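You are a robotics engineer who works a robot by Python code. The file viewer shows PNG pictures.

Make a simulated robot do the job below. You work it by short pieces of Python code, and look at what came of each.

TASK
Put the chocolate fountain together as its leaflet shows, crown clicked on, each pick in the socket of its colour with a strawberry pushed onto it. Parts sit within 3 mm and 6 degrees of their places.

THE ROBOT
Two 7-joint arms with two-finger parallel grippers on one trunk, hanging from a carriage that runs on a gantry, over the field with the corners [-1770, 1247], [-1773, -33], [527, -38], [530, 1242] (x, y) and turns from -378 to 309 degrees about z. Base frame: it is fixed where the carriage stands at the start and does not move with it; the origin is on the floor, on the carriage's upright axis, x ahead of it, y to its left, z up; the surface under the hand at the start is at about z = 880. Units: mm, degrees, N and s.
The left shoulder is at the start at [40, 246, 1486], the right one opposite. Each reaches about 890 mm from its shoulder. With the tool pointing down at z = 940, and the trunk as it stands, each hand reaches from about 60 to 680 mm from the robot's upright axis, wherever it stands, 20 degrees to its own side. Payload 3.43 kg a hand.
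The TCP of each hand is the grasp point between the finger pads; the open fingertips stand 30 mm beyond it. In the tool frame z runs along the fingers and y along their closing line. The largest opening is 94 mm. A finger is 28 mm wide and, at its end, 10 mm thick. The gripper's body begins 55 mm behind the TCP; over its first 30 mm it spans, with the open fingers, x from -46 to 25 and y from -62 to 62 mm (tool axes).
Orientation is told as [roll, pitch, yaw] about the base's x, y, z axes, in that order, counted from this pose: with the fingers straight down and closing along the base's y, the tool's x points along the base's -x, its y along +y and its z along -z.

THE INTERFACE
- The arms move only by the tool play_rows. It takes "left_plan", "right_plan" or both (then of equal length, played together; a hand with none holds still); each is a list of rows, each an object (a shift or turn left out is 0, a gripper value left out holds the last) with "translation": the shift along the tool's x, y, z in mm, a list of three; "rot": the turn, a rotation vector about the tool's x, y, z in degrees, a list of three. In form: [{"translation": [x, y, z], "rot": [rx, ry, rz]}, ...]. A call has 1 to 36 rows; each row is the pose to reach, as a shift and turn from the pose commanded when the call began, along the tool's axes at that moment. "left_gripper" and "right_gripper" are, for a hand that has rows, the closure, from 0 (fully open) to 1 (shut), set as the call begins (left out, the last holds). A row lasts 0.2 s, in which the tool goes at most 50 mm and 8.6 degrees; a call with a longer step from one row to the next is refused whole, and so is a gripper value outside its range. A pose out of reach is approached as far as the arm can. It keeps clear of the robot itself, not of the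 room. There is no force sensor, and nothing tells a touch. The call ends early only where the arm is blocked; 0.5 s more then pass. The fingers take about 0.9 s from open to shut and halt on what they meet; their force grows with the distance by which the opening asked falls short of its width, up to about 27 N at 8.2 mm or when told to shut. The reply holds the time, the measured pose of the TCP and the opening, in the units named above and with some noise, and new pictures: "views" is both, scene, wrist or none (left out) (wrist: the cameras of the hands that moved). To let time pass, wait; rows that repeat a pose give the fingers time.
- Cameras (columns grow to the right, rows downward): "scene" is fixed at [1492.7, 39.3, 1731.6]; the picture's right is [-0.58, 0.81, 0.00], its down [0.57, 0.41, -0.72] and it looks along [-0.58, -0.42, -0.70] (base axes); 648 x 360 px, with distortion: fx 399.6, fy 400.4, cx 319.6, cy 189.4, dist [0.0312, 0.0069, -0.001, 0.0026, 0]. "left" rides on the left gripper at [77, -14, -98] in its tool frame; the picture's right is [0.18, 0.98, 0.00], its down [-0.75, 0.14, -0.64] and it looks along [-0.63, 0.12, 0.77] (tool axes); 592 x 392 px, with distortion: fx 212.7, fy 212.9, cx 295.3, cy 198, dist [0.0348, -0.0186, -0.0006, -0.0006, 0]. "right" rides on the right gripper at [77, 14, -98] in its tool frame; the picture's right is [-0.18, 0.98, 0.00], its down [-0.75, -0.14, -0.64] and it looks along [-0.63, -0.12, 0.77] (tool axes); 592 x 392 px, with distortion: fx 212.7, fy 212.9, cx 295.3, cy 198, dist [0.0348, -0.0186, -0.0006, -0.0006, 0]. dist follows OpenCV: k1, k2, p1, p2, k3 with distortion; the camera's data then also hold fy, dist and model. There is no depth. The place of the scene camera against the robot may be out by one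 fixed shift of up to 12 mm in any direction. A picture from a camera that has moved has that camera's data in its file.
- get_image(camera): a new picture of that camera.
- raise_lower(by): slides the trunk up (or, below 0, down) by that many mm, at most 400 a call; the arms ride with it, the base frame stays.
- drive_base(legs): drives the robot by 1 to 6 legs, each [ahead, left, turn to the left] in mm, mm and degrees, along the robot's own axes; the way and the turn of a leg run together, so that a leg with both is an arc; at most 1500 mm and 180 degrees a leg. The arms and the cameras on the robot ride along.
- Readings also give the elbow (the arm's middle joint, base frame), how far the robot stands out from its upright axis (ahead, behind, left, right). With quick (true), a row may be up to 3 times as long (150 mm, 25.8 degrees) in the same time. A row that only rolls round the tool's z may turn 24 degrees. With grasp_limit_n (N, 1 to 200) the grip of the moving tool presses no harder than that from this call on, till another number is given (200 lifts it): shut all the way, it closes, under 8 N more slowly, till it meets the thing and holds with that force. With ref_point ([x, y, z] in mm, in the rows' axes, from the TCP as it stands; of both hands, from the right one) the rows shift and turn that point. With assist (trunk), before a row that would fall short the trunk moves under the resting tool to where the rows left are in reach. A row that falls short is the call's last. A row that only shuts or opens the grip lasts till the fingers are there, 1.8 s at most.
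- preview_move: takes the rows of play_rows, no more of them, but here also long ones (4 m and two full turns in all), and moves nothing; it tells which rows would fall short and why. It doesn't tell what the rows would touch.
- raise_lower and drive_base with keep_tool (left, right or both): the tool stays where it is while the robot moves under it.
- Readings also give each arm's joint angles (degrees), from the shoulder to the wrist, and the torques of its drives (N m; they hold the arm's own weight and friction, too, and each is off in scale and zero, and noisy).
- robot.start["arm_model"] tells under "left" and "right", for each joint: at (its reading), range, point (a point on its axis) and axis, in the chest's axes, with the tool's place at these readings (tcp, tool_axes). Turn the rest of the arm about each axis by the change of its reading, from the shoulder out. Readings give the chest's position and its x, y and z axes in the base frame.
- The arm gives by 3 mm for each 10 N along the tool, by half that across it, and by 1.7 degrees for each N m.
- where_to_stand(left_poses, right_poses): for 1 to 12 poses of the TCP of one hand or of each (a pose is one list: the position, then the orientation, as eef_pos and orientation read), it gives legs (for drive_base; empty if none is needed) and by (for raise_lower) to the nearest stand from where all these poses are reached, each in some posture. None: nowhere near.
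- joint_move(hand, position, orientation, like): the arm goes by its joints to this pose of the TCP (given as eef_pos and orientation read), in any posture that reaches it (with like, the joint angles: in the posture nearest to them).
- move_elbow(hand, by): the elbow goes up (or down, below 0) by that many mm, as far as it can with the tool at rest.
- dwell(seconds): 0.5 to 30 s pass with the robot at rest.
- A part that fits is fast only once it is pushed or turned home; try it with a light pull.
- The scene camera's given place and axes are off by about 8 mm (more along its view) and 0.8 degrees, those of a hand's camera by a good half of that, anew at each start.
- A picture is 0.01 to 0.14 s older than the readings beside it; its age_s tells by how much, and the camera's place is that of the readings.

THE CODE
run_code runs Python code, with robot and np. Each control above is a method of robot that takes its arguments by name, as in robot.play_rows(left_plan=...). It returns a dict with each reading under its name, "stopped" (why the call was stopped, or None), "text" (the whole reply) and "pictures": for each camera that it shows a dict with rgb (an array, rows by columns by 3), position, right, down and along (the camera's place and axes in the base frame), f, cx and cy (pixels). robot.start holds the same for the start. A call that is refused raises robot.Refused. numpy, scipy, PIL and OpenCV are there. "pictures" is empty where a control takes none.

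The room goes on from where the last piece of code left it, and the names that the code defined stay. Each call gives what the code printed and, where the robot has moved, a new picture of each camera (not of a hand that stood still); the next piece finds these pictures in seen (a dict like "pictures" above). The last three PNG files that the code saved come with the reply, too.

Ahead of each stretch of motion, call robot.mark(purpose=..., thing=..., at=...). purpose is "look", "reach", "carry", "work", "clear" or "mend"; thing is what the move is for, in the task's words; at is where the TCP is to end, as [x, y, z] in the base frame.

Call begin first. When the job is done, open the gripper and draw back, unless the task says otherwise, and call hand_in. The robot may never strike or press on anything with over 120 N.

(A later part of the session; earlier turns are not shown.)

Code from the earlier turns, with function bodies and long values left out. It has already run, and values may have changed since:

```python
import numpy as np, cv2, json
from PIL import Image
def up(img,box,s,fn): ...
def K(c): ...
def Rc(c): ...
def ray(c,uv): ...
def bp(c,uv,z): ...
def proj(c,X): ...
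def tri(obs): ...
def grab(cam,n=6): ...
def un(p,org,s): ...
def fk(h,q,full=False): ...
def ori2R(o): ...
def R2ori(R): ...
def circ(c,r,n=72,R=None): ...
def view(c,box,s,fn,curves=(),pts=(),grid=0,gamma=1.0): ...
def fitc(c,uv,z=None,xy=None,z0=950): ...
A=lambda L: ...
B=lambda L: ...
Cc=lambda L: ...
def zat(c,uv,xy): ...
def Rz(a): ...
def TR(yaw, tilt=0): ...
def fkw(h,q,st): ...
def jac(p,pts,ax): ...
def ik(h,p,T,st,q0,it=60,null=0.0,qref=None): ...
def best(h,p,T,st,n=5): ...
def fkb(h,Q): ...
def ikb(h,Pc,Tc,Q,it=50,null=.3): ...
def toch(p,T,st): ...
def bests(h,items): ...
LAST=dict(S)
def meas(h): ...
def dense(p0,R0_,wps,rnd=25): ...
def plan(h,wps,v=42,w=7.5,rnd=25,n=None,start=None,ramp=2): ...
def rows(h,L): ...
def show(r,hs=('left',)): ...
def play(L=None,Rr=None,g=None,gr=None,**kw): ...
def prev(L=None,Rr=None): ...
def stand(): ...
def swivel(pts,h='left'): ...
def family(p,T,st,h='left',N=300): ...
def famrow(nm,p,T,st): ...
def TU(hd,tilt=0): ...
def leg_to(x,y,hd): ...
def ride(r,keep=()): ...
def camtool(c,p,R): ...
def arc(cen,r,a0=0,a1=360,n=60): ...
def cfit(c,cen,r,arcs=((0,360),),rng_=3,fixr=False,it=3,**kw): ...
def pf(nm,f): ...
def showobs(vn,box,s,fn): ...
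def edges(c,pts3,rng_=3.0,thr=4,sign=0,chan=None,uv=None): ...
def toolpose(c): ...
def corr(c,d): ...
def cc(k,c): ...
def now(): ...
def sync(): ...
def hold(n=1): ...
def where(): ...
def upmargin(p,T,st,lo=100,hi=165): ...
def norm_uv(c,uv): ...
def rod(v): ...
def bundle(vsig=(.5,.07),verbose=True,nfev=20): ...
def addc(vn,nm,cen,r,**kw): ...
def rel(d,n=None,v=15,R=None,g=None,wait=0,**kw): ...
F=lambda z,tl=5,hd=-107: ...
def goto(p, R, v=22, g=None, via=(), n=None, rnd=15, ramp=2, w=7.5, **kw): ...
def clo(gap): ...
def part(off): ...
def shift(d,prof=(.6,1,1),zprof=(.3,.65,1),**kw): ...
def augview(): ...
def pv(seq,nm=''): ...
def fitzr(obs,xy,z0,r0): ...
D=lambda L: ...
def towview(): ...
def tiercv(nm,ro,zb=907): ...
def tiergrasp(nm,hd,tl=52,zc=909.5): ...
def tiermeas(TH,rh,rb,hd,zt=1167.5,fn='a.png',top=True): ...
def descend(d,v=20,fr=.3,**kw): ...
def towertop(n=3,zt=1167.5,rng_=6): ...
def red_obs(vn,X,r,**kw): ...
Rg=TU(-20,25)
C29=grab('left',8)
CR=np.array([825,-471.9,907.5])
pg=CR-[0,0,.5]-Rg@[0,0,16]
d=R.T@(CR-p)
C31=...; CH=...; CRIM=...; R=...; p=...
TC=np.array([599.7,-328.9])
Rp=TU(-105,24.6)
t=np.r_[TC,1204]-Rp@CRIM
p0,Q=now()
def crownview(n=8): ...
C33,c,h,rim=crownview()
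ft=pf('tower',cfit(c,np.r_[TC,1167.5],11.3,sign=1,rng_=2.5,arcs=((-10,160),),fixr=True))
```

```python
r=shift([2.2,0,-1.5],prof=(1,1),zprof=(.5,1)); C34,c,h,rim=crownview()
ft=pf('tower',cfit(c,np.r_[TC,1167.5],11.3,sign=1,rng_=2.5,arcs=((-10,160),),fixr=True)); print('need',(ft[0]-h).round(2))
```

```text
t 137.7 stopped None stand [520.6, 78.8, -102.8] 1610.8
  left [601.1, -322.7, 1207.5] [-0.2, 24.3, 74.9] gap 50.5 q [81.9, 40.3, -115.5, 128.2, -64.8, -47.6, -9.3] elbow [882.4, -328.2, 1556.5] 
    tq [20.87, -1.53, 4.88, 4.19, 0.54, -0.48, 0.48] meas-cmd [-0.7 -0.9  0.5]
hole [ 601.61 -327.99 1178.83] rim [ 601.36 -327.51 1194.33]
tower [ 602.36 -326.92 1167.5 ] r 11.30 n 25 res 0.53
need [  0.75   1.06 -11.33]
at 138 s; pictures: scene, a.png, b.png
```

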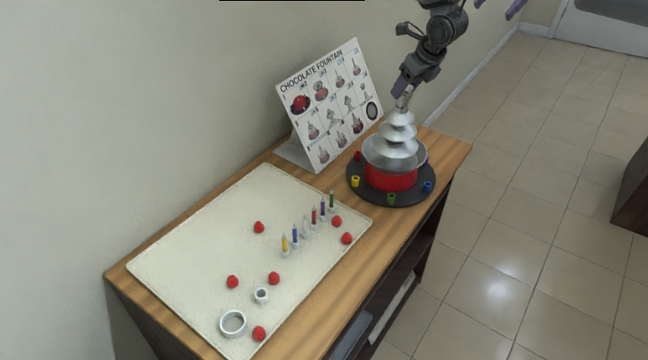

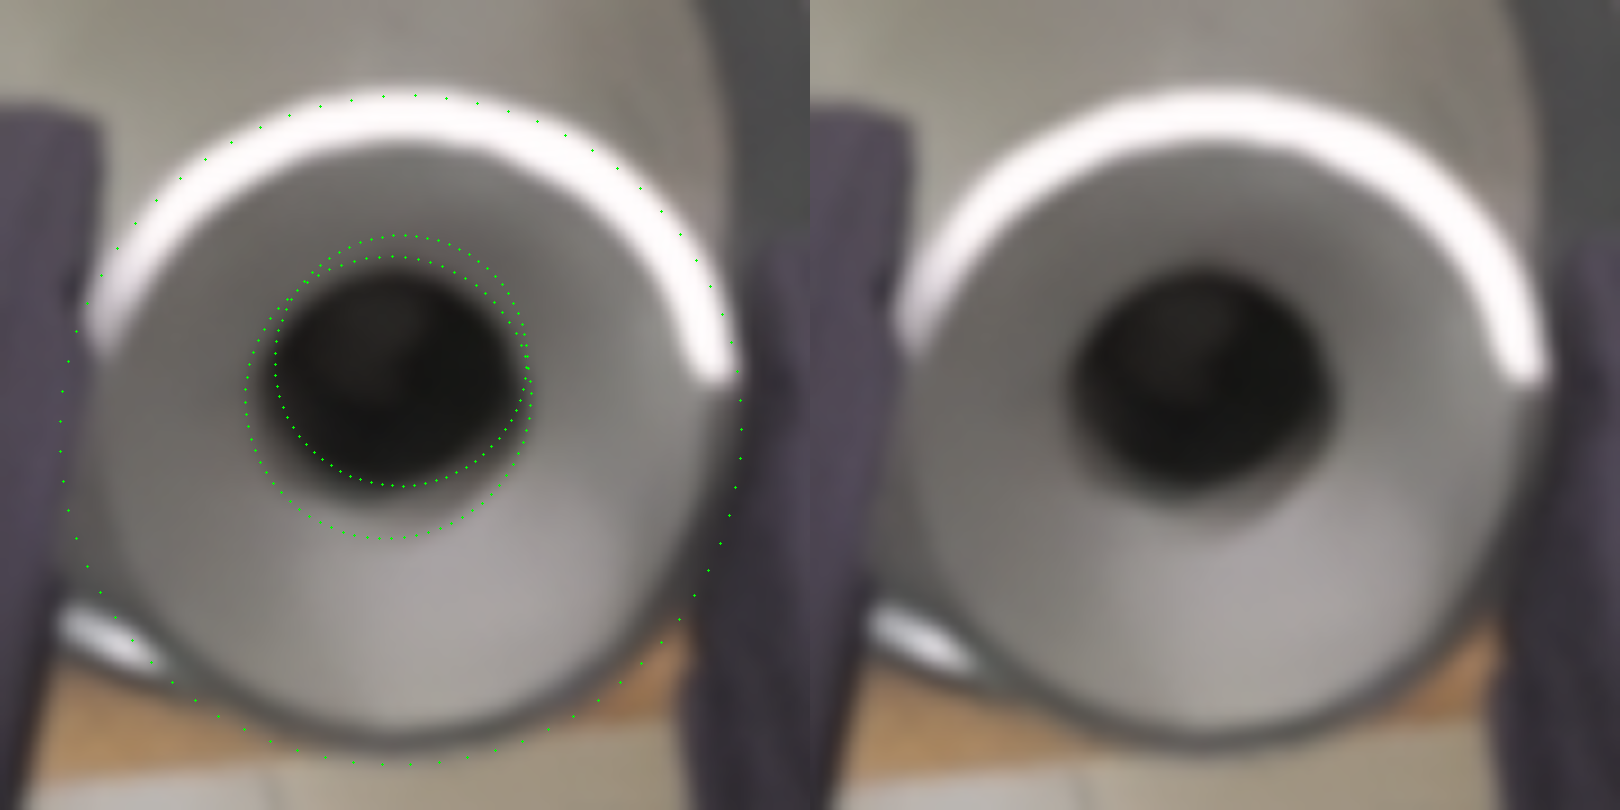

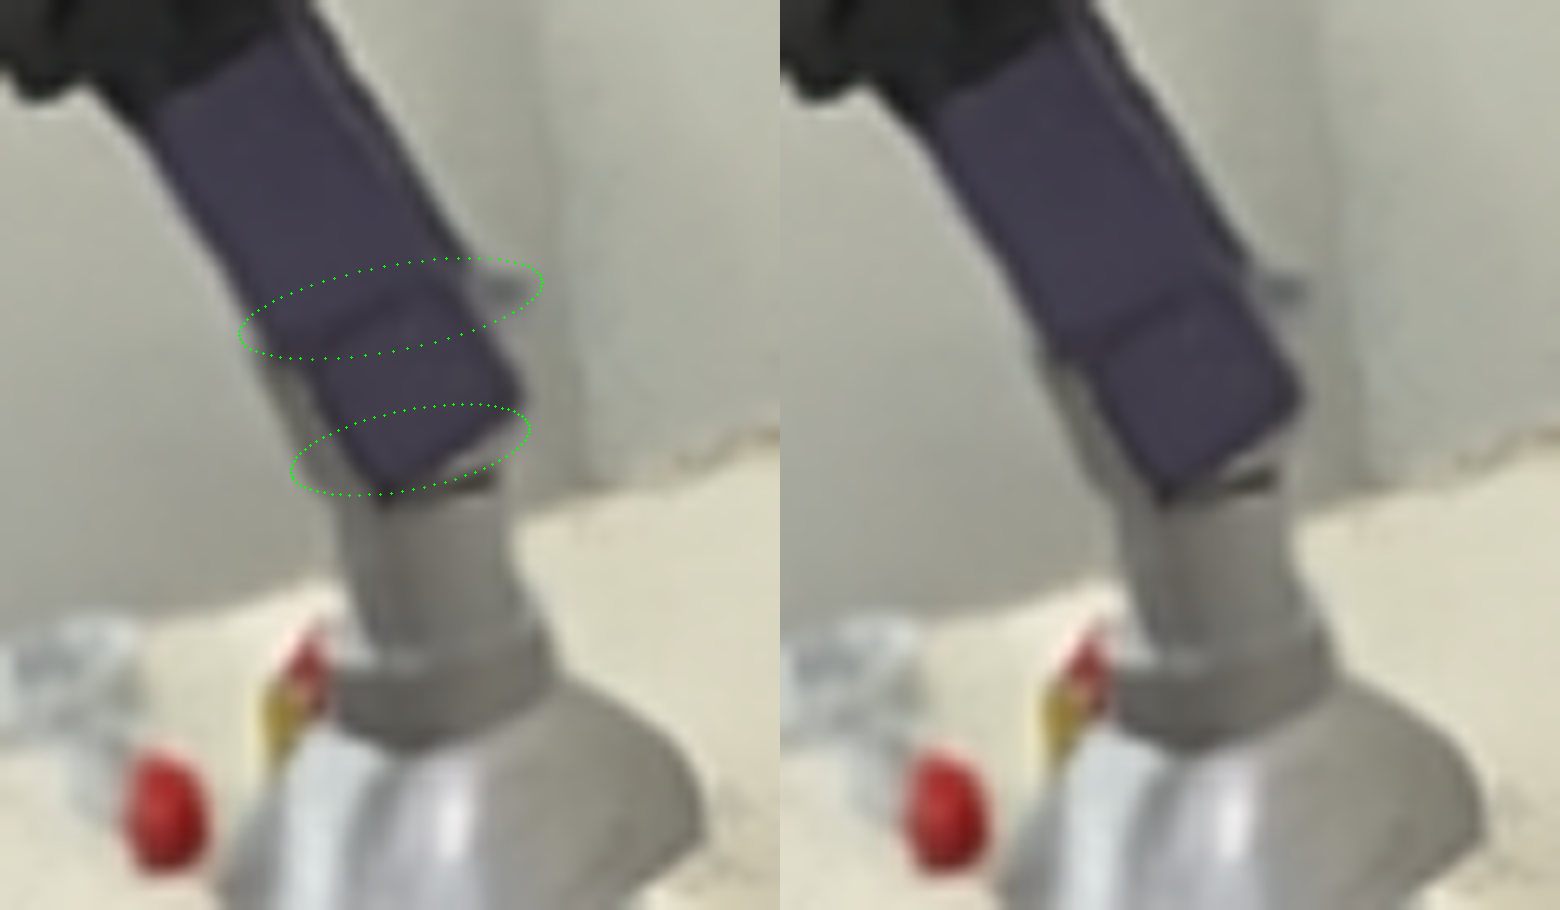

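```python
robot.mark(purpose='work',thing='crown of the chocolate fountain',at=[601,-324,1195])
z0=LAST['left_eef_pos'][2]
r=shift([-.6,-.3,-8],prof=(1,1,1),zprof=(.3,.65,1)); C35,c,h,rim=crownview()
```

```text
t 138.6 stopped None stand [520.6, 78.8, -102.8] 1610.8
  left [602.5, -323.4, 1199.9] [-0.2, 24.4, 74.9] gap 50.5 q [80.8, 40.3, -115.9, 127.2, -63.0, -48.5, -11.1] elbow [882.9, -328.1, 1555.6] 
    tq [20.36, -1.84, 5.21, 4.79, 0.6, -0.27, 0.36] meas-cmd [ 1.3 -1.3  0.9]
hole [ 599.47 -328.6  1169.16] rim [ 599.24 -328.08 1184.66]
at 139 s; pictures: scene, left, a.png, b.png
```

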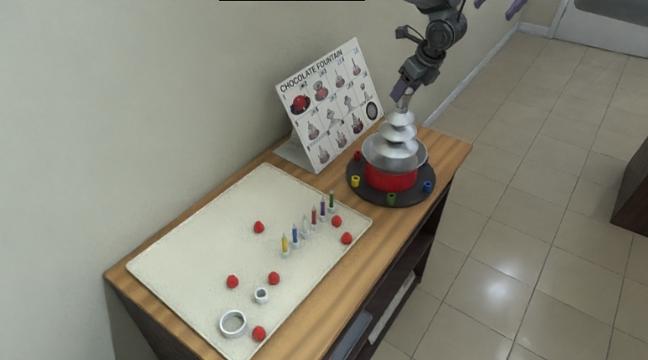

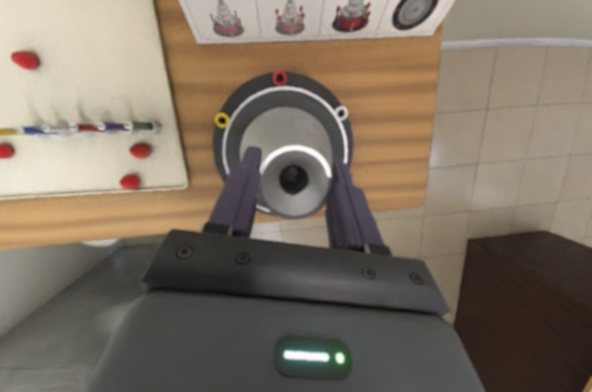

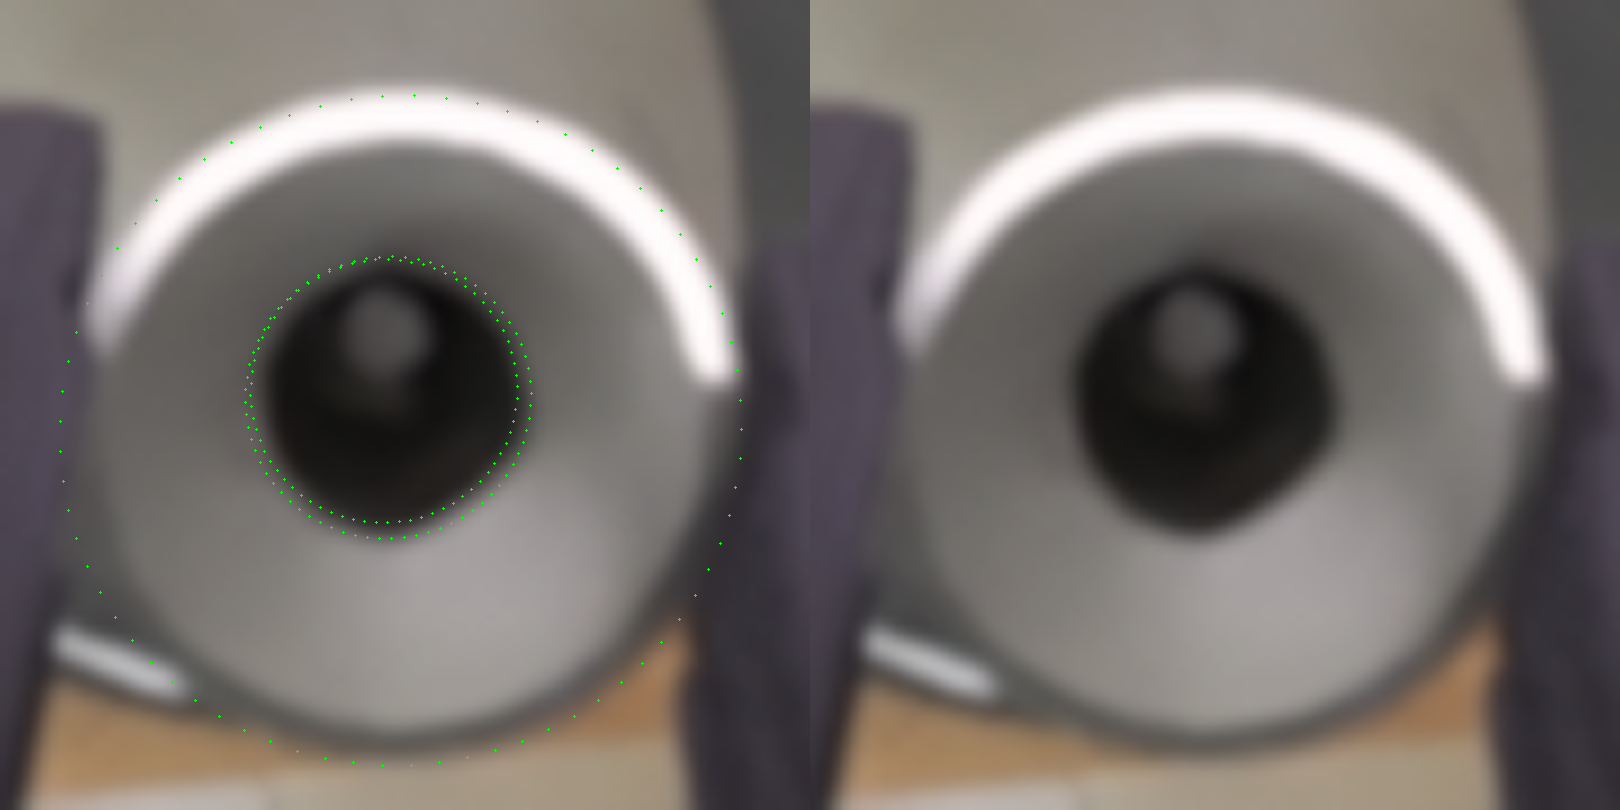

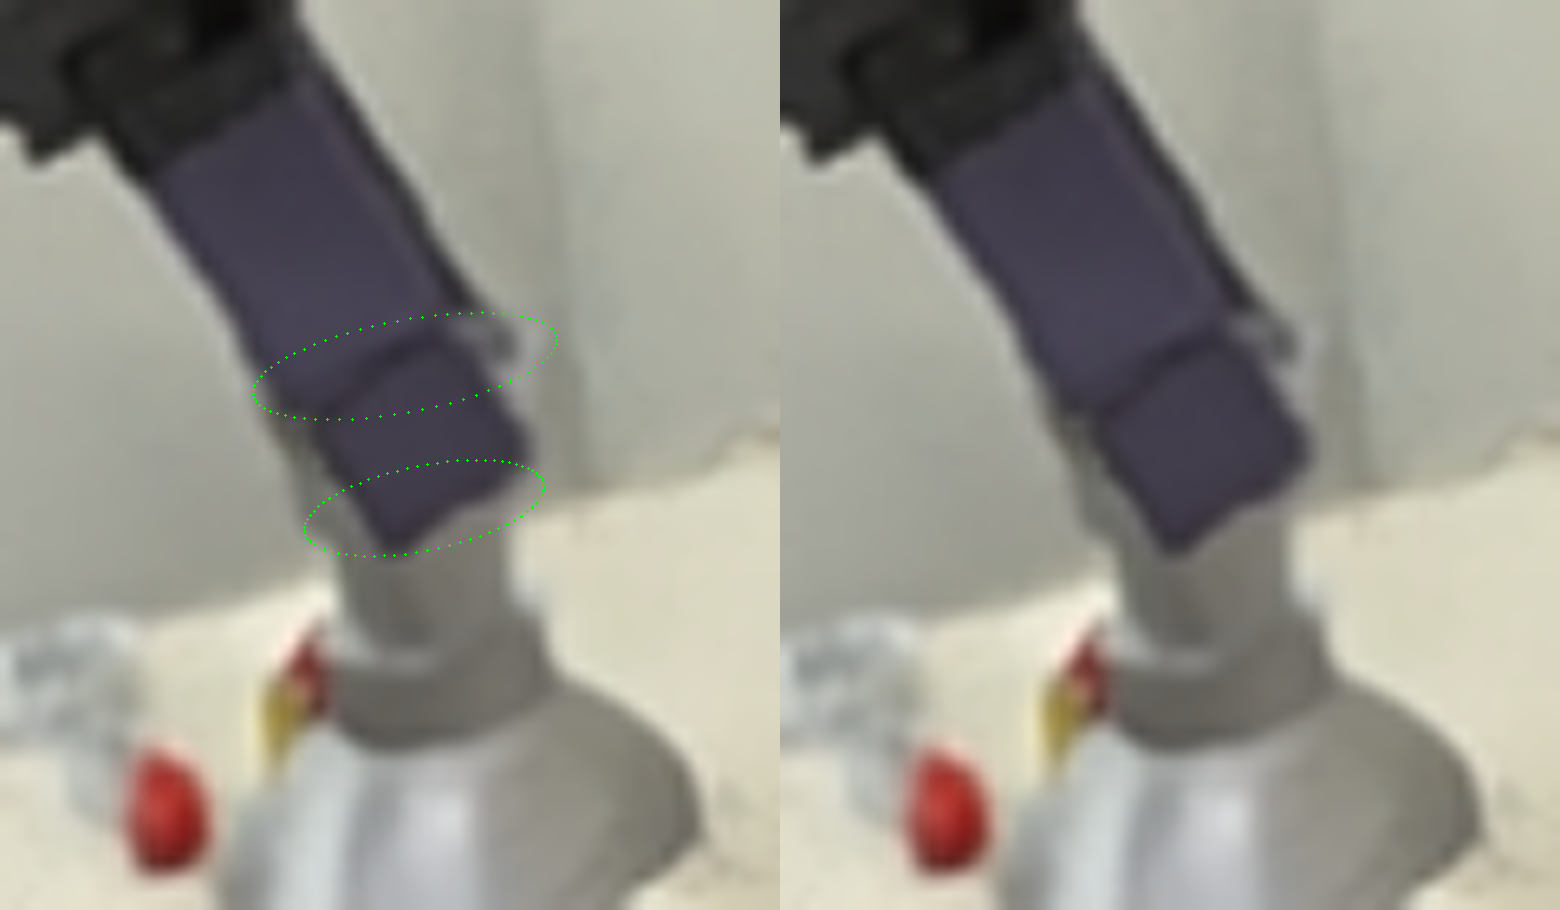

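```python
def state(r=None):
    r=LAST if r is None else r
    q=np.array(r['left_joint angles']); st=tuple(r['robot x, y, heading'])+(r['chest position'][2],)
    p,T,pts,ax=fkw('left',q,st); return q,np.array(r['left_joint torques']),np.cross(ax,p-pts)/1000,p
def force(ref):
    q,tq,J,p=state(); d=tq-ref[1]; w=1/np.array([1,1,.7,.7,.25,.25,.2])
    fz=-(J[:,2]*w)@(d*w)/((J[:,2]*w)@(J[:,2]*w))
    print('   push up on tool %.1f N; fk z moved %.2f; read z %.1f cam z %.2f'%(fz,p[2]-ref[3][2],LAST['left_eef_pos'][2],now()[0][2])); return fz
ref=state()
for k in range(3):
    r=shift([0,0,-3.5],prof=(1,1),zprof=(.55,1)); fz=force(ref)
    if fz>22: break
C36,c,h,rim=crownview()
```

```text
t 139.4 stopped None stand [520.6, 78.8, -102.8] 1610.8
  left [600.7, -323.5, 1194.8] [-0.2, 24.3, 74.9] gap 50.5 q [80.4, 40.3, -116.0, 126.6, -62.2, -48.7, -11.9] elbow [882.1, -328.4, 1551.1] 
    tq [20.37, -1.53, 5.71, 4.61, 0.67, -0.45, 0.36] meas-cmd [-0.5 -1.4 -0.7]
   push up on tool -1.3 N; fk z moved -3.31; read z 1194.8 cam z 1195.00
t 140.2 stopped None stand [520.6, 78.8, -102.8] 1611.0
  left [599.9, -324.3, 1193.0] [0.0, 24.5, 75.1] gap 50.5 q [80.1, 40.4, -116.1, 126.4, -61.5, -49.0, -12.7] elbow [881.8, -326.2, 1550.1] 
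    tq [17.17, -2.35, 3.47, 3.15, 0.43, 0.05, 0.42] meas-cmd [-1.3 -2.2  1. ]
   push up on tool 7.3 N; fk z moved -5.07; read z 1193.0 cam z 1193.92
t 140.9 stopped None stand [520.6, 78.8, -102.8] 1610.8
  left [599.2, -325.0, 1193.0] [-0.2, 24.7, 75.0] gap 50.5 q [79.8, 40.2, -116.1, 126.1, -61.4, -49.4, -12.7] elbow [880.4, -327.2, 1549.7] 
    tq [15.88, -2.26, 3.24, 3.11, 0.52, 0.22, 0.37] meas-cmd [-2.  -2.9  4.5]
   push up on tool 9.2 N; fk z moved -6.92; read z 1193.0 cam z 1192.94
hole [ 598.75 -329.03 1163.57] rim [ 598.55 -328.44 1179.07]
at 141 s; pictures: scene, left, a.png, b.png
```

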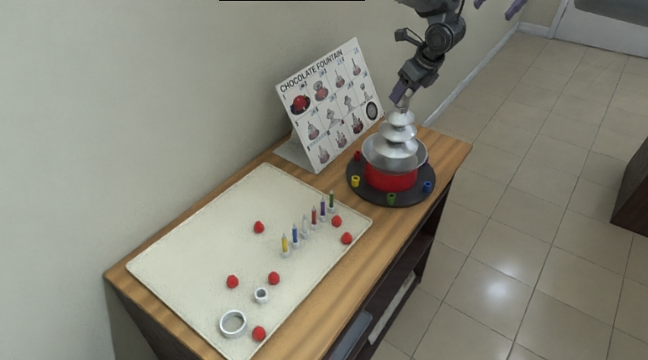

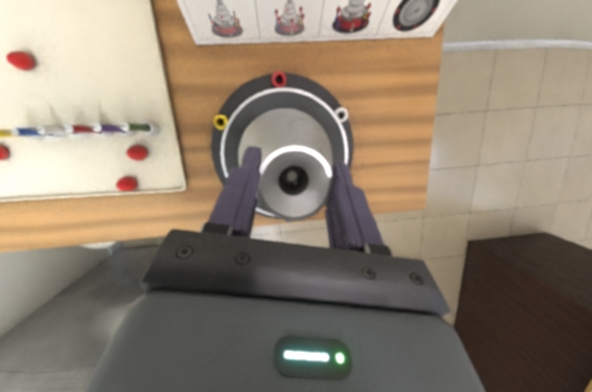

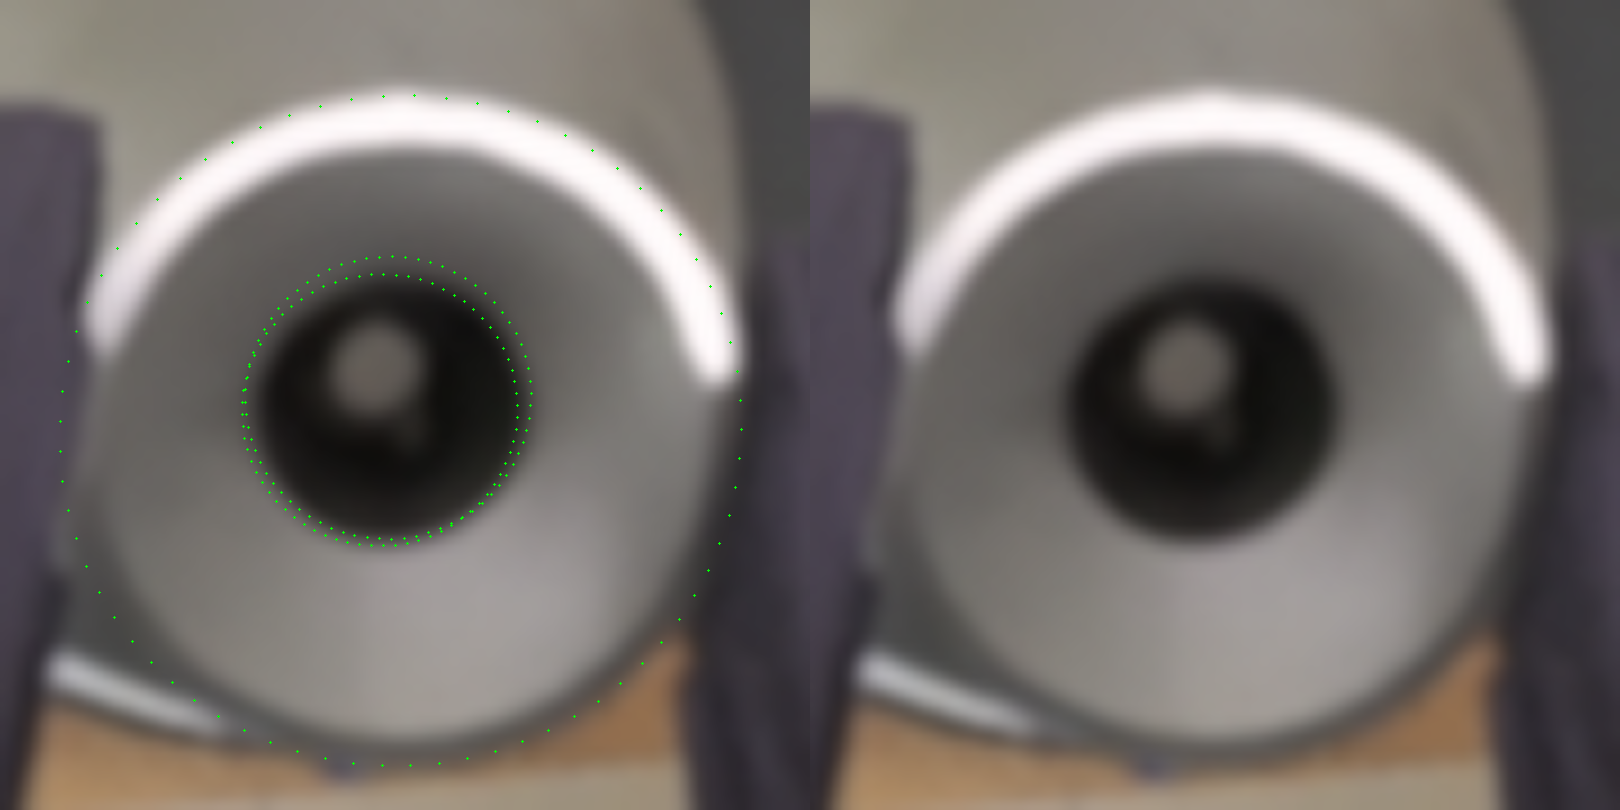

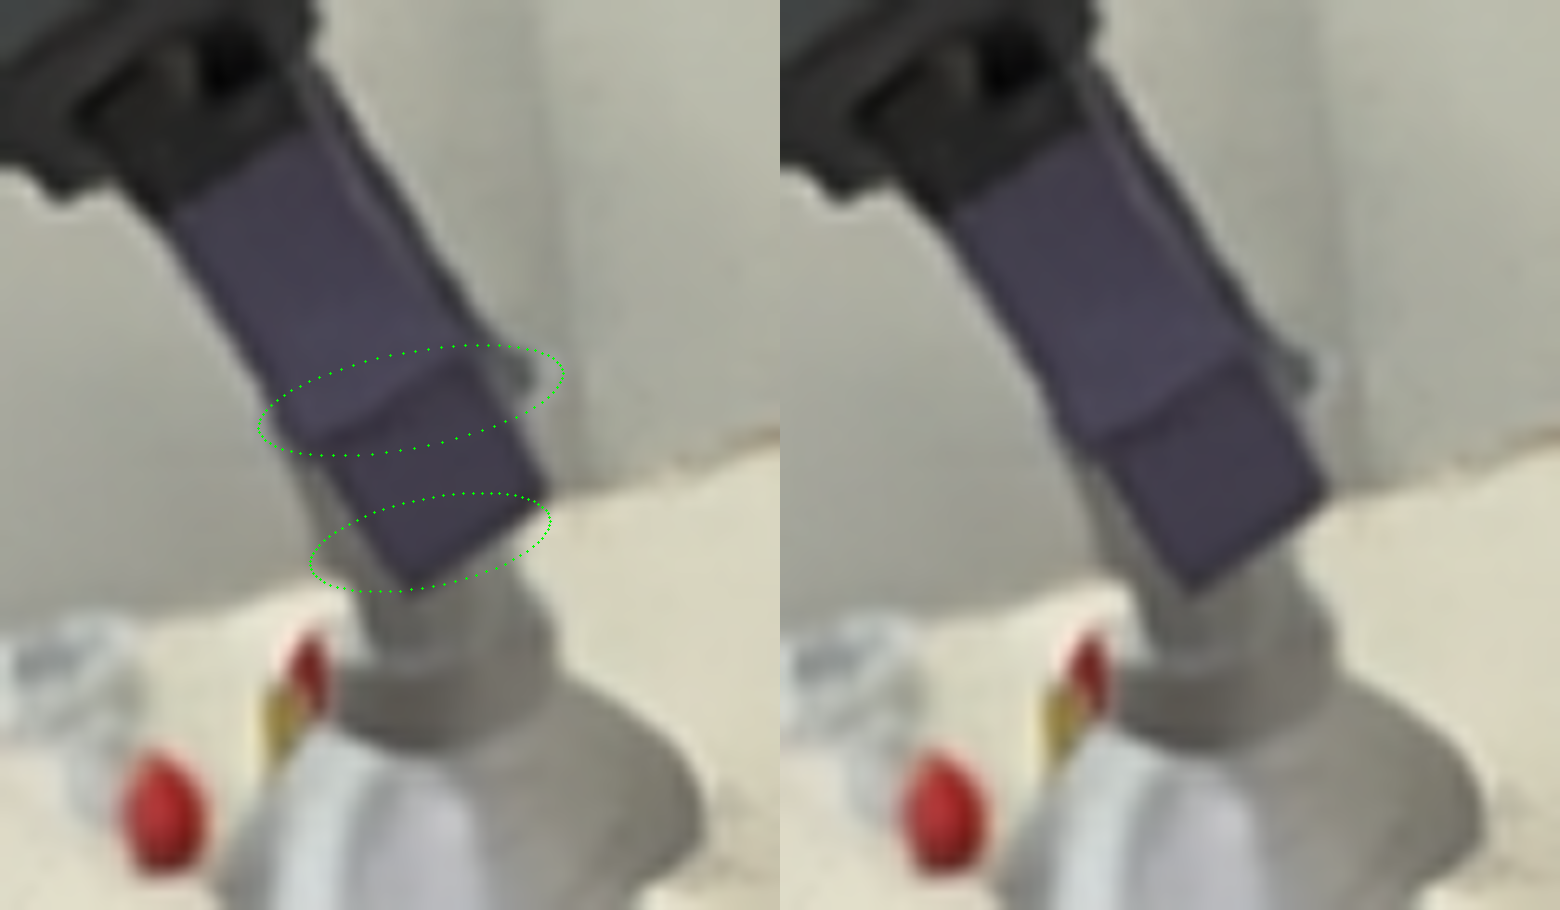

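```python
for k in range(2):
    r=shift([.3,1.0,-3.5],prof=(1,1),zprof=(.55,1)); fz=force(ref)
    if fz>24: break
C37,c,h,rim=crownview()
```

```text
t 141.6 stopped None stand [520.6, 78.8, -102.8] 1610.8
  left [601.1, -323.9, 1190.6] [-0.2, 24.7, 75.0] gap 50.5 q [79.6, 40.4, -116.3, 126.0, -60.9, -49.7, -13.2] elbow [881.4, -324.0, 1546.9] 
    tq [15.11, -1.57, 2.85, 3.19, 0.59, 0.36, 0.4] meas-cmd [-0.4 -2.8  5.6]
   push up on tool 10.9 N; fk z moved -8.69; read z 1190.6 cam z 1191.12
t 142.3 stopped None stand [520.6, 78.8, -102.8] 1610.8
  left [600.6, -324.3, 1187.3] [0.0, 24.8, 75.1] gap 50.5 q [79.1, 40.2, -116.5, 125.6, -60.2, -50.2, -13.6] elbow [881.0, -324.0, 1542.7] 
    tq [14.33, -1.74, 2.66, 3.96, 0.75, 0.58, 0.33] meas-cmd [-1.2 -4.2  5.8]
   push up on tool 11.9 N; fk z moved -12.29; read z 1187.3 cam z 1186.51
hole [ 599.71 -329.14 1157.15] rim [ 599.56 -328.53 1172.65]
at 142 s; pictures: scene, left, a.png, b.png
```

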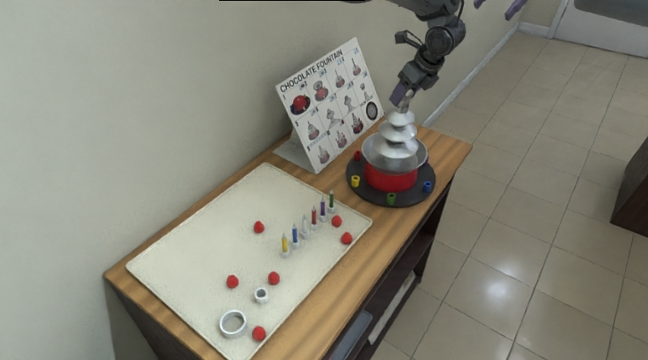

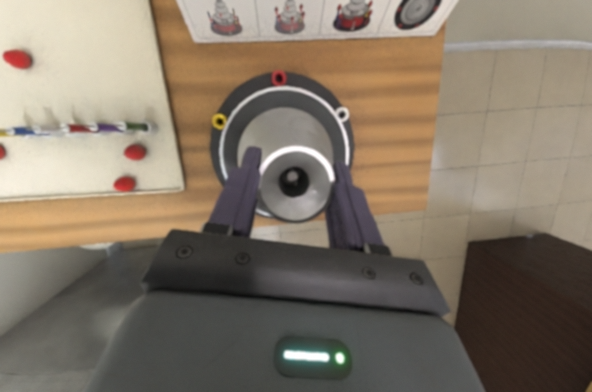

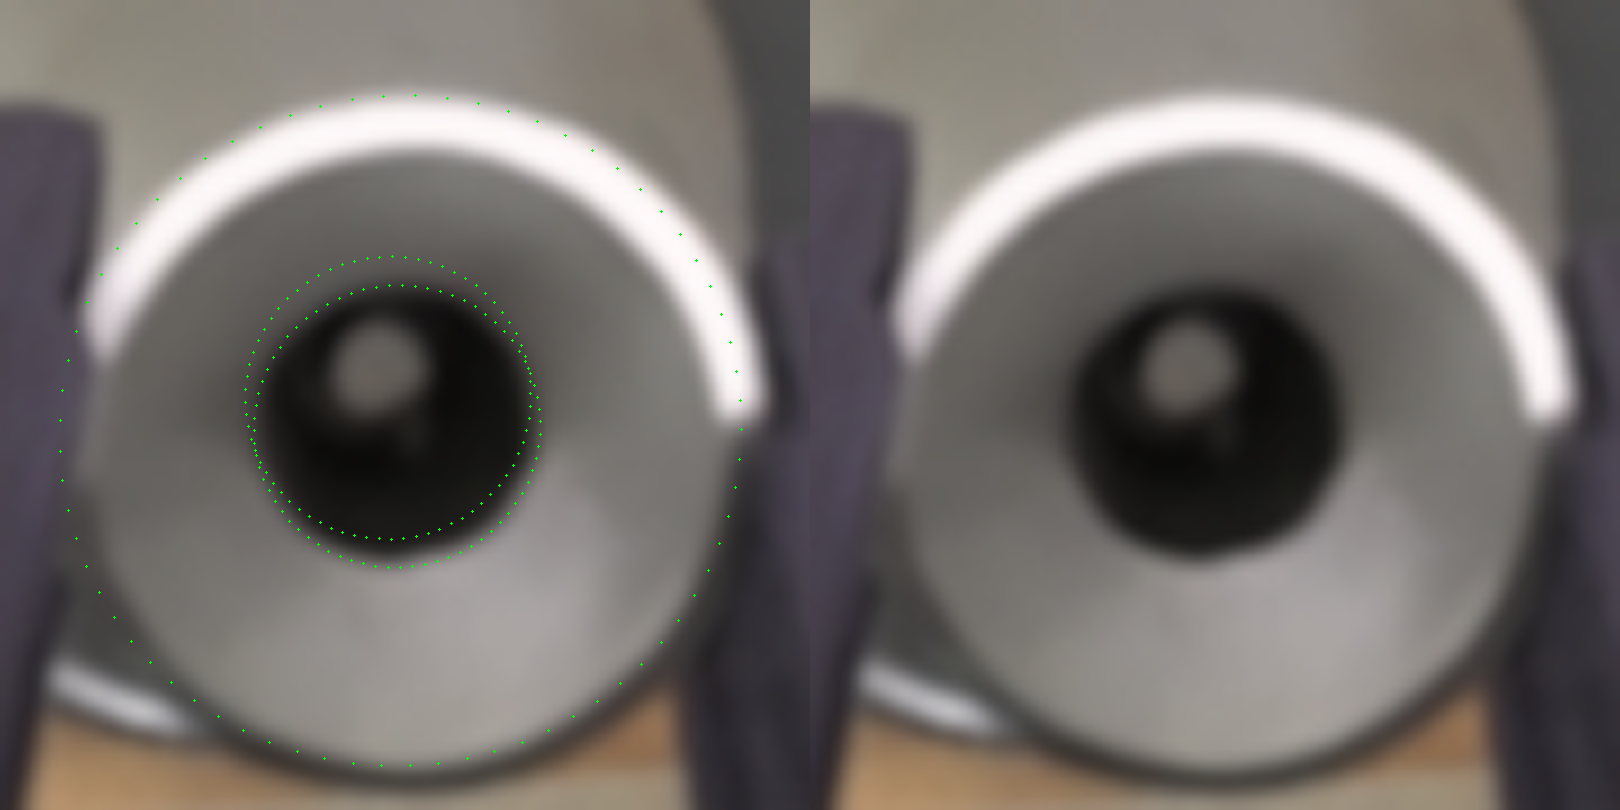

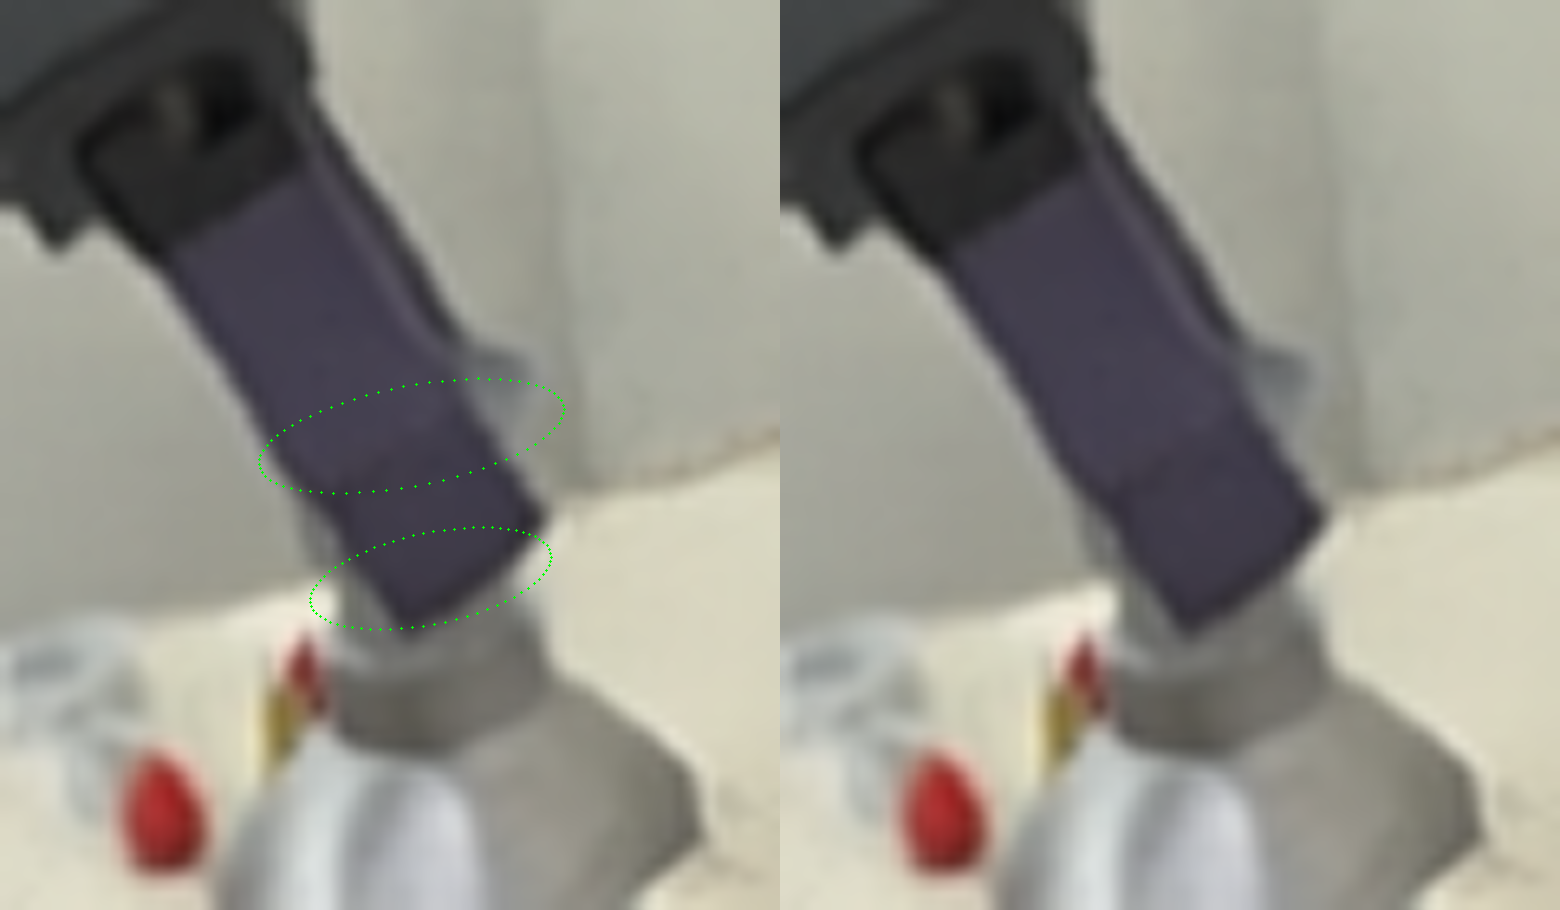

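```python
Ra=grab('right',12); Sa=grab('scene',12); La=C37
r=shift([0,-1.0,11],prof=(.5,1,1),zprof=(.35,.7,1)); fz=force(ref)
Rb=grab('right',12); Sb=grab('scene',12); Lb=grab('left',8)
ims=[view(cc('right',x),(275,30,365,150),8,None)[::-1,::-1] for x in (Ra,Rb)]; Image.fromarray(np.hstack(ims)).save('a.png')
ims=[view(cc('left',x),(215,95,375,235),5,None) for x in (La,Lb)]; Image.fromarray(np.hstack(ims)).save('b.png')
def disp(a,b,box):
    x0,y0,x1,y1=box; A_=cv2.cvtColor(a['rgb'],cv2.COLOR_RGB2GRAY).astype(np.float32); B_=cv2.cvtColor(b['rgb'],cv2.COLOR_RGB2GRAY).astype(np.float32)
    W=np.array([[1,0,x0],[0,1,y0]],np.float32)
    try: cc_,W=cv2.findTransformECC(A_[y0:y1,x0:x1],B_,W,cv2.MOTION_TRANSLATION,(3,100,1e-5),None,1)
    except Exception as ex: return None
    return (W[:,2]-[x0,y0]).round(2),round(cc_,3)
print('small tier',disp(Ra,Rb,(300,82,335,100)),'big',disp(Ra,Rb,(283,30,340,55)),'leaflet',disp(Ra,Rb,(120,20,240,100)))
print('scene tiers',disp(Sa,Sb,(380,112,417,150)),'base',disp(Sa,Sb,(350,170,435,205)))
```

```text
t 143.2 stopped None stand [520.6, 78.8, -102.8] 1610.6
  left [601.9, -321.6, 1191.3] [0.0, 24.1, 75.0] gap 50.4 q [79.7, 40.8, -116.1, 126.4, -61.1, -49.1, -13.3] elbow [884.8, -323.7, 1547.3] 
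    tq [22.83, -1.17, 5.71, 4.75, 0.59, -0.71, 0.35] meas-cmd [ 0.1 -0.5 -1.2]
   push up on tool -4.2 N; fk z moved -7.62; read z 1191.3 cam z 1192.11
small tier (array([-0.06,  2.2 ]), 0.884) big (array([-0.09,  2.31]), 0.971) leaflet (array([-0.12,  0.38]), 0.995)
scene tiers (array([ 0.36, -0.79]), 0.974) base (array([ 0.01, -0.  ]), 0.999)
at 143 s; pictures: scene, left, a.png, b.png
```

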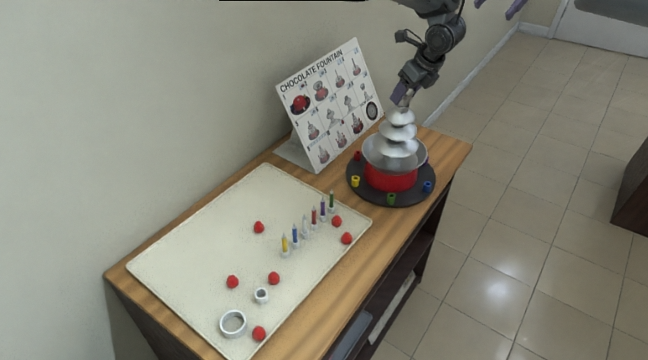

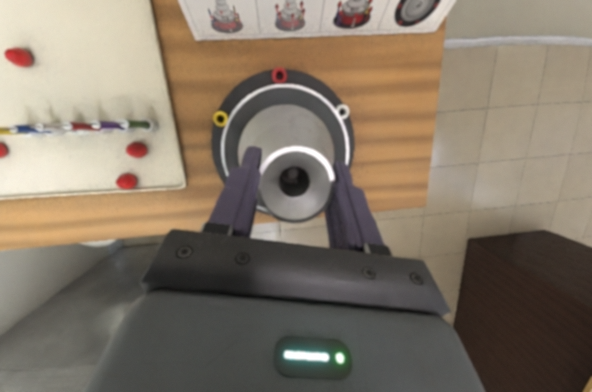

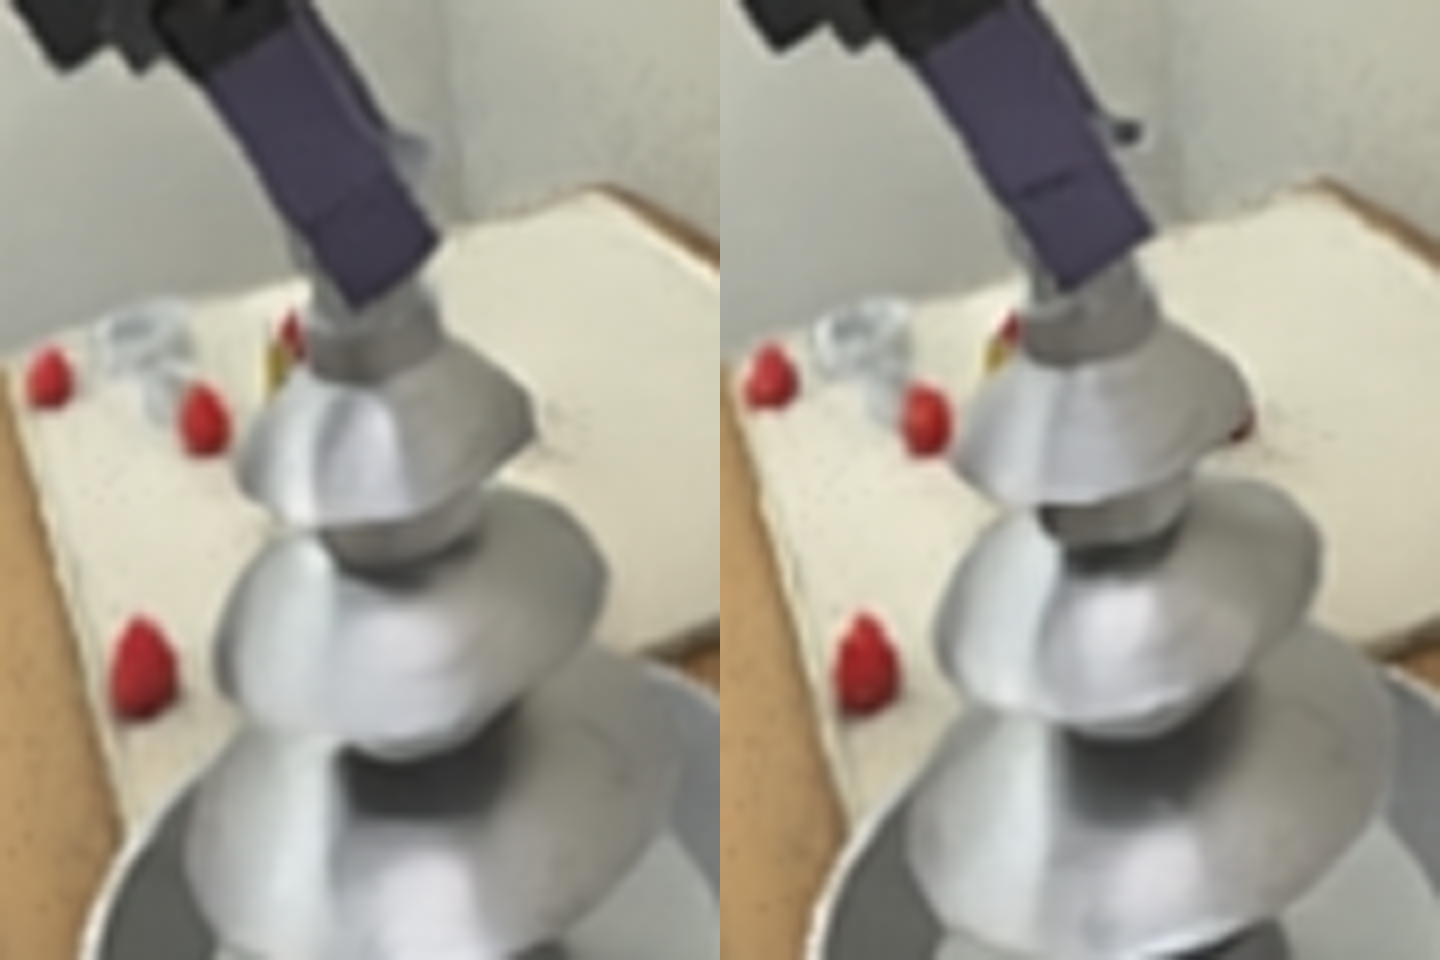

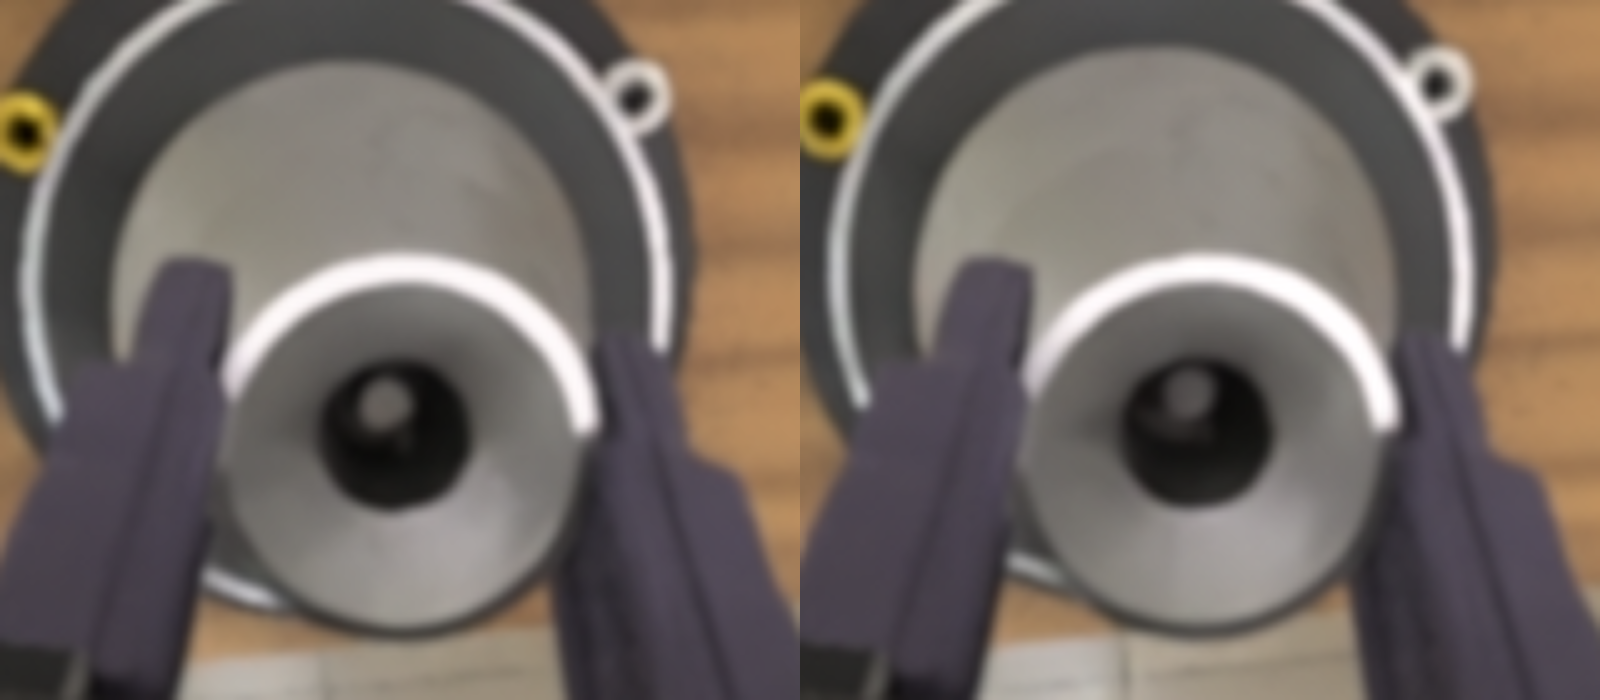

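```python
r=shift([-.3,0,-7.5],prof=(1,1,1),zprof=(.35,.7,1)); fz=force(ref)
robot.mark(purpose='clear',thing='crown of the chocolate fountain',at=[610,-295,1255])
r=rel([0,0,2],n=1,g=clo(66),wait=2)
Rc_=grab('right',12); Sc=grab('scene',12); Lc=grab('left',8)
print('small tier',disp(Ra,Rc_,(300,82,335,100)),'big',disp(Ra,Rc_,(283,30,340,55)),'leaflet',disp(Ra,Rc_,(120,20,240,100)))
print('scene tiers',disp(Sa,Sc,(380,112,417,150)))
c=cc('left',Lc); f=pf('hole',cfit(c,np.r_[TC,1167.5],11.5,sign=1,rng_=3))
for i,C in enumerate((C29,C31)):
    view(cc('left',C),(20,0,230,250),5,'ab'[i]+'.png')
```

```text
t 144.0 stopped None stand [520.6, 78.8, -102.8] 1611.0
  left [600.7, -324.2, 1186.6] [0.0, 24.4, 75.1] gap 50.4 q [79.0, 40.5, -116.2, 125.6, -60.1, -49.7, -14.2] elbow [883.4, -326.2, 1545.7] 
    tq [17.7, -2.62, 4.48, 4.57, 0.42, -0.03, 0.5] meas-cmd [-0.8 -3.1  1.6]
   push up on tool 4.4 N; fk z moved -11.95; read z 1186.6 cam z 1187.61
t 145.0 stopped None stand [520.6, 78.8, -102.8] 1610.8
  left [599.9, -322.2, 1187.3] [-0.1, 24.5, 75.0] gap 66.7 q [79.0, 40.7, -116.3, 125.8, -60.2, -49.9, -14.1] elbow [882.7, -323.5, 1546.2] 
    tq [21.03, -1.96, 5.35, 4.91, 0.45, -0.34, 0.44] meas-cmd [-1.6 -1.1  0.3]
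small tier (array([-0.11,  0.21]), 0.872) big (array([-0.59,  0.55]), 0.989) leaflet (array([-0.19,  0.4 ]), 0.995)
scene tiers (array([-0.22,  0.09]), 0.989)
hole [ 599.93 -328.88 1167.5 ] r 11.34 n 72 res 0.07
at 145 s; pictures: scene, left, a.png, b.png
```

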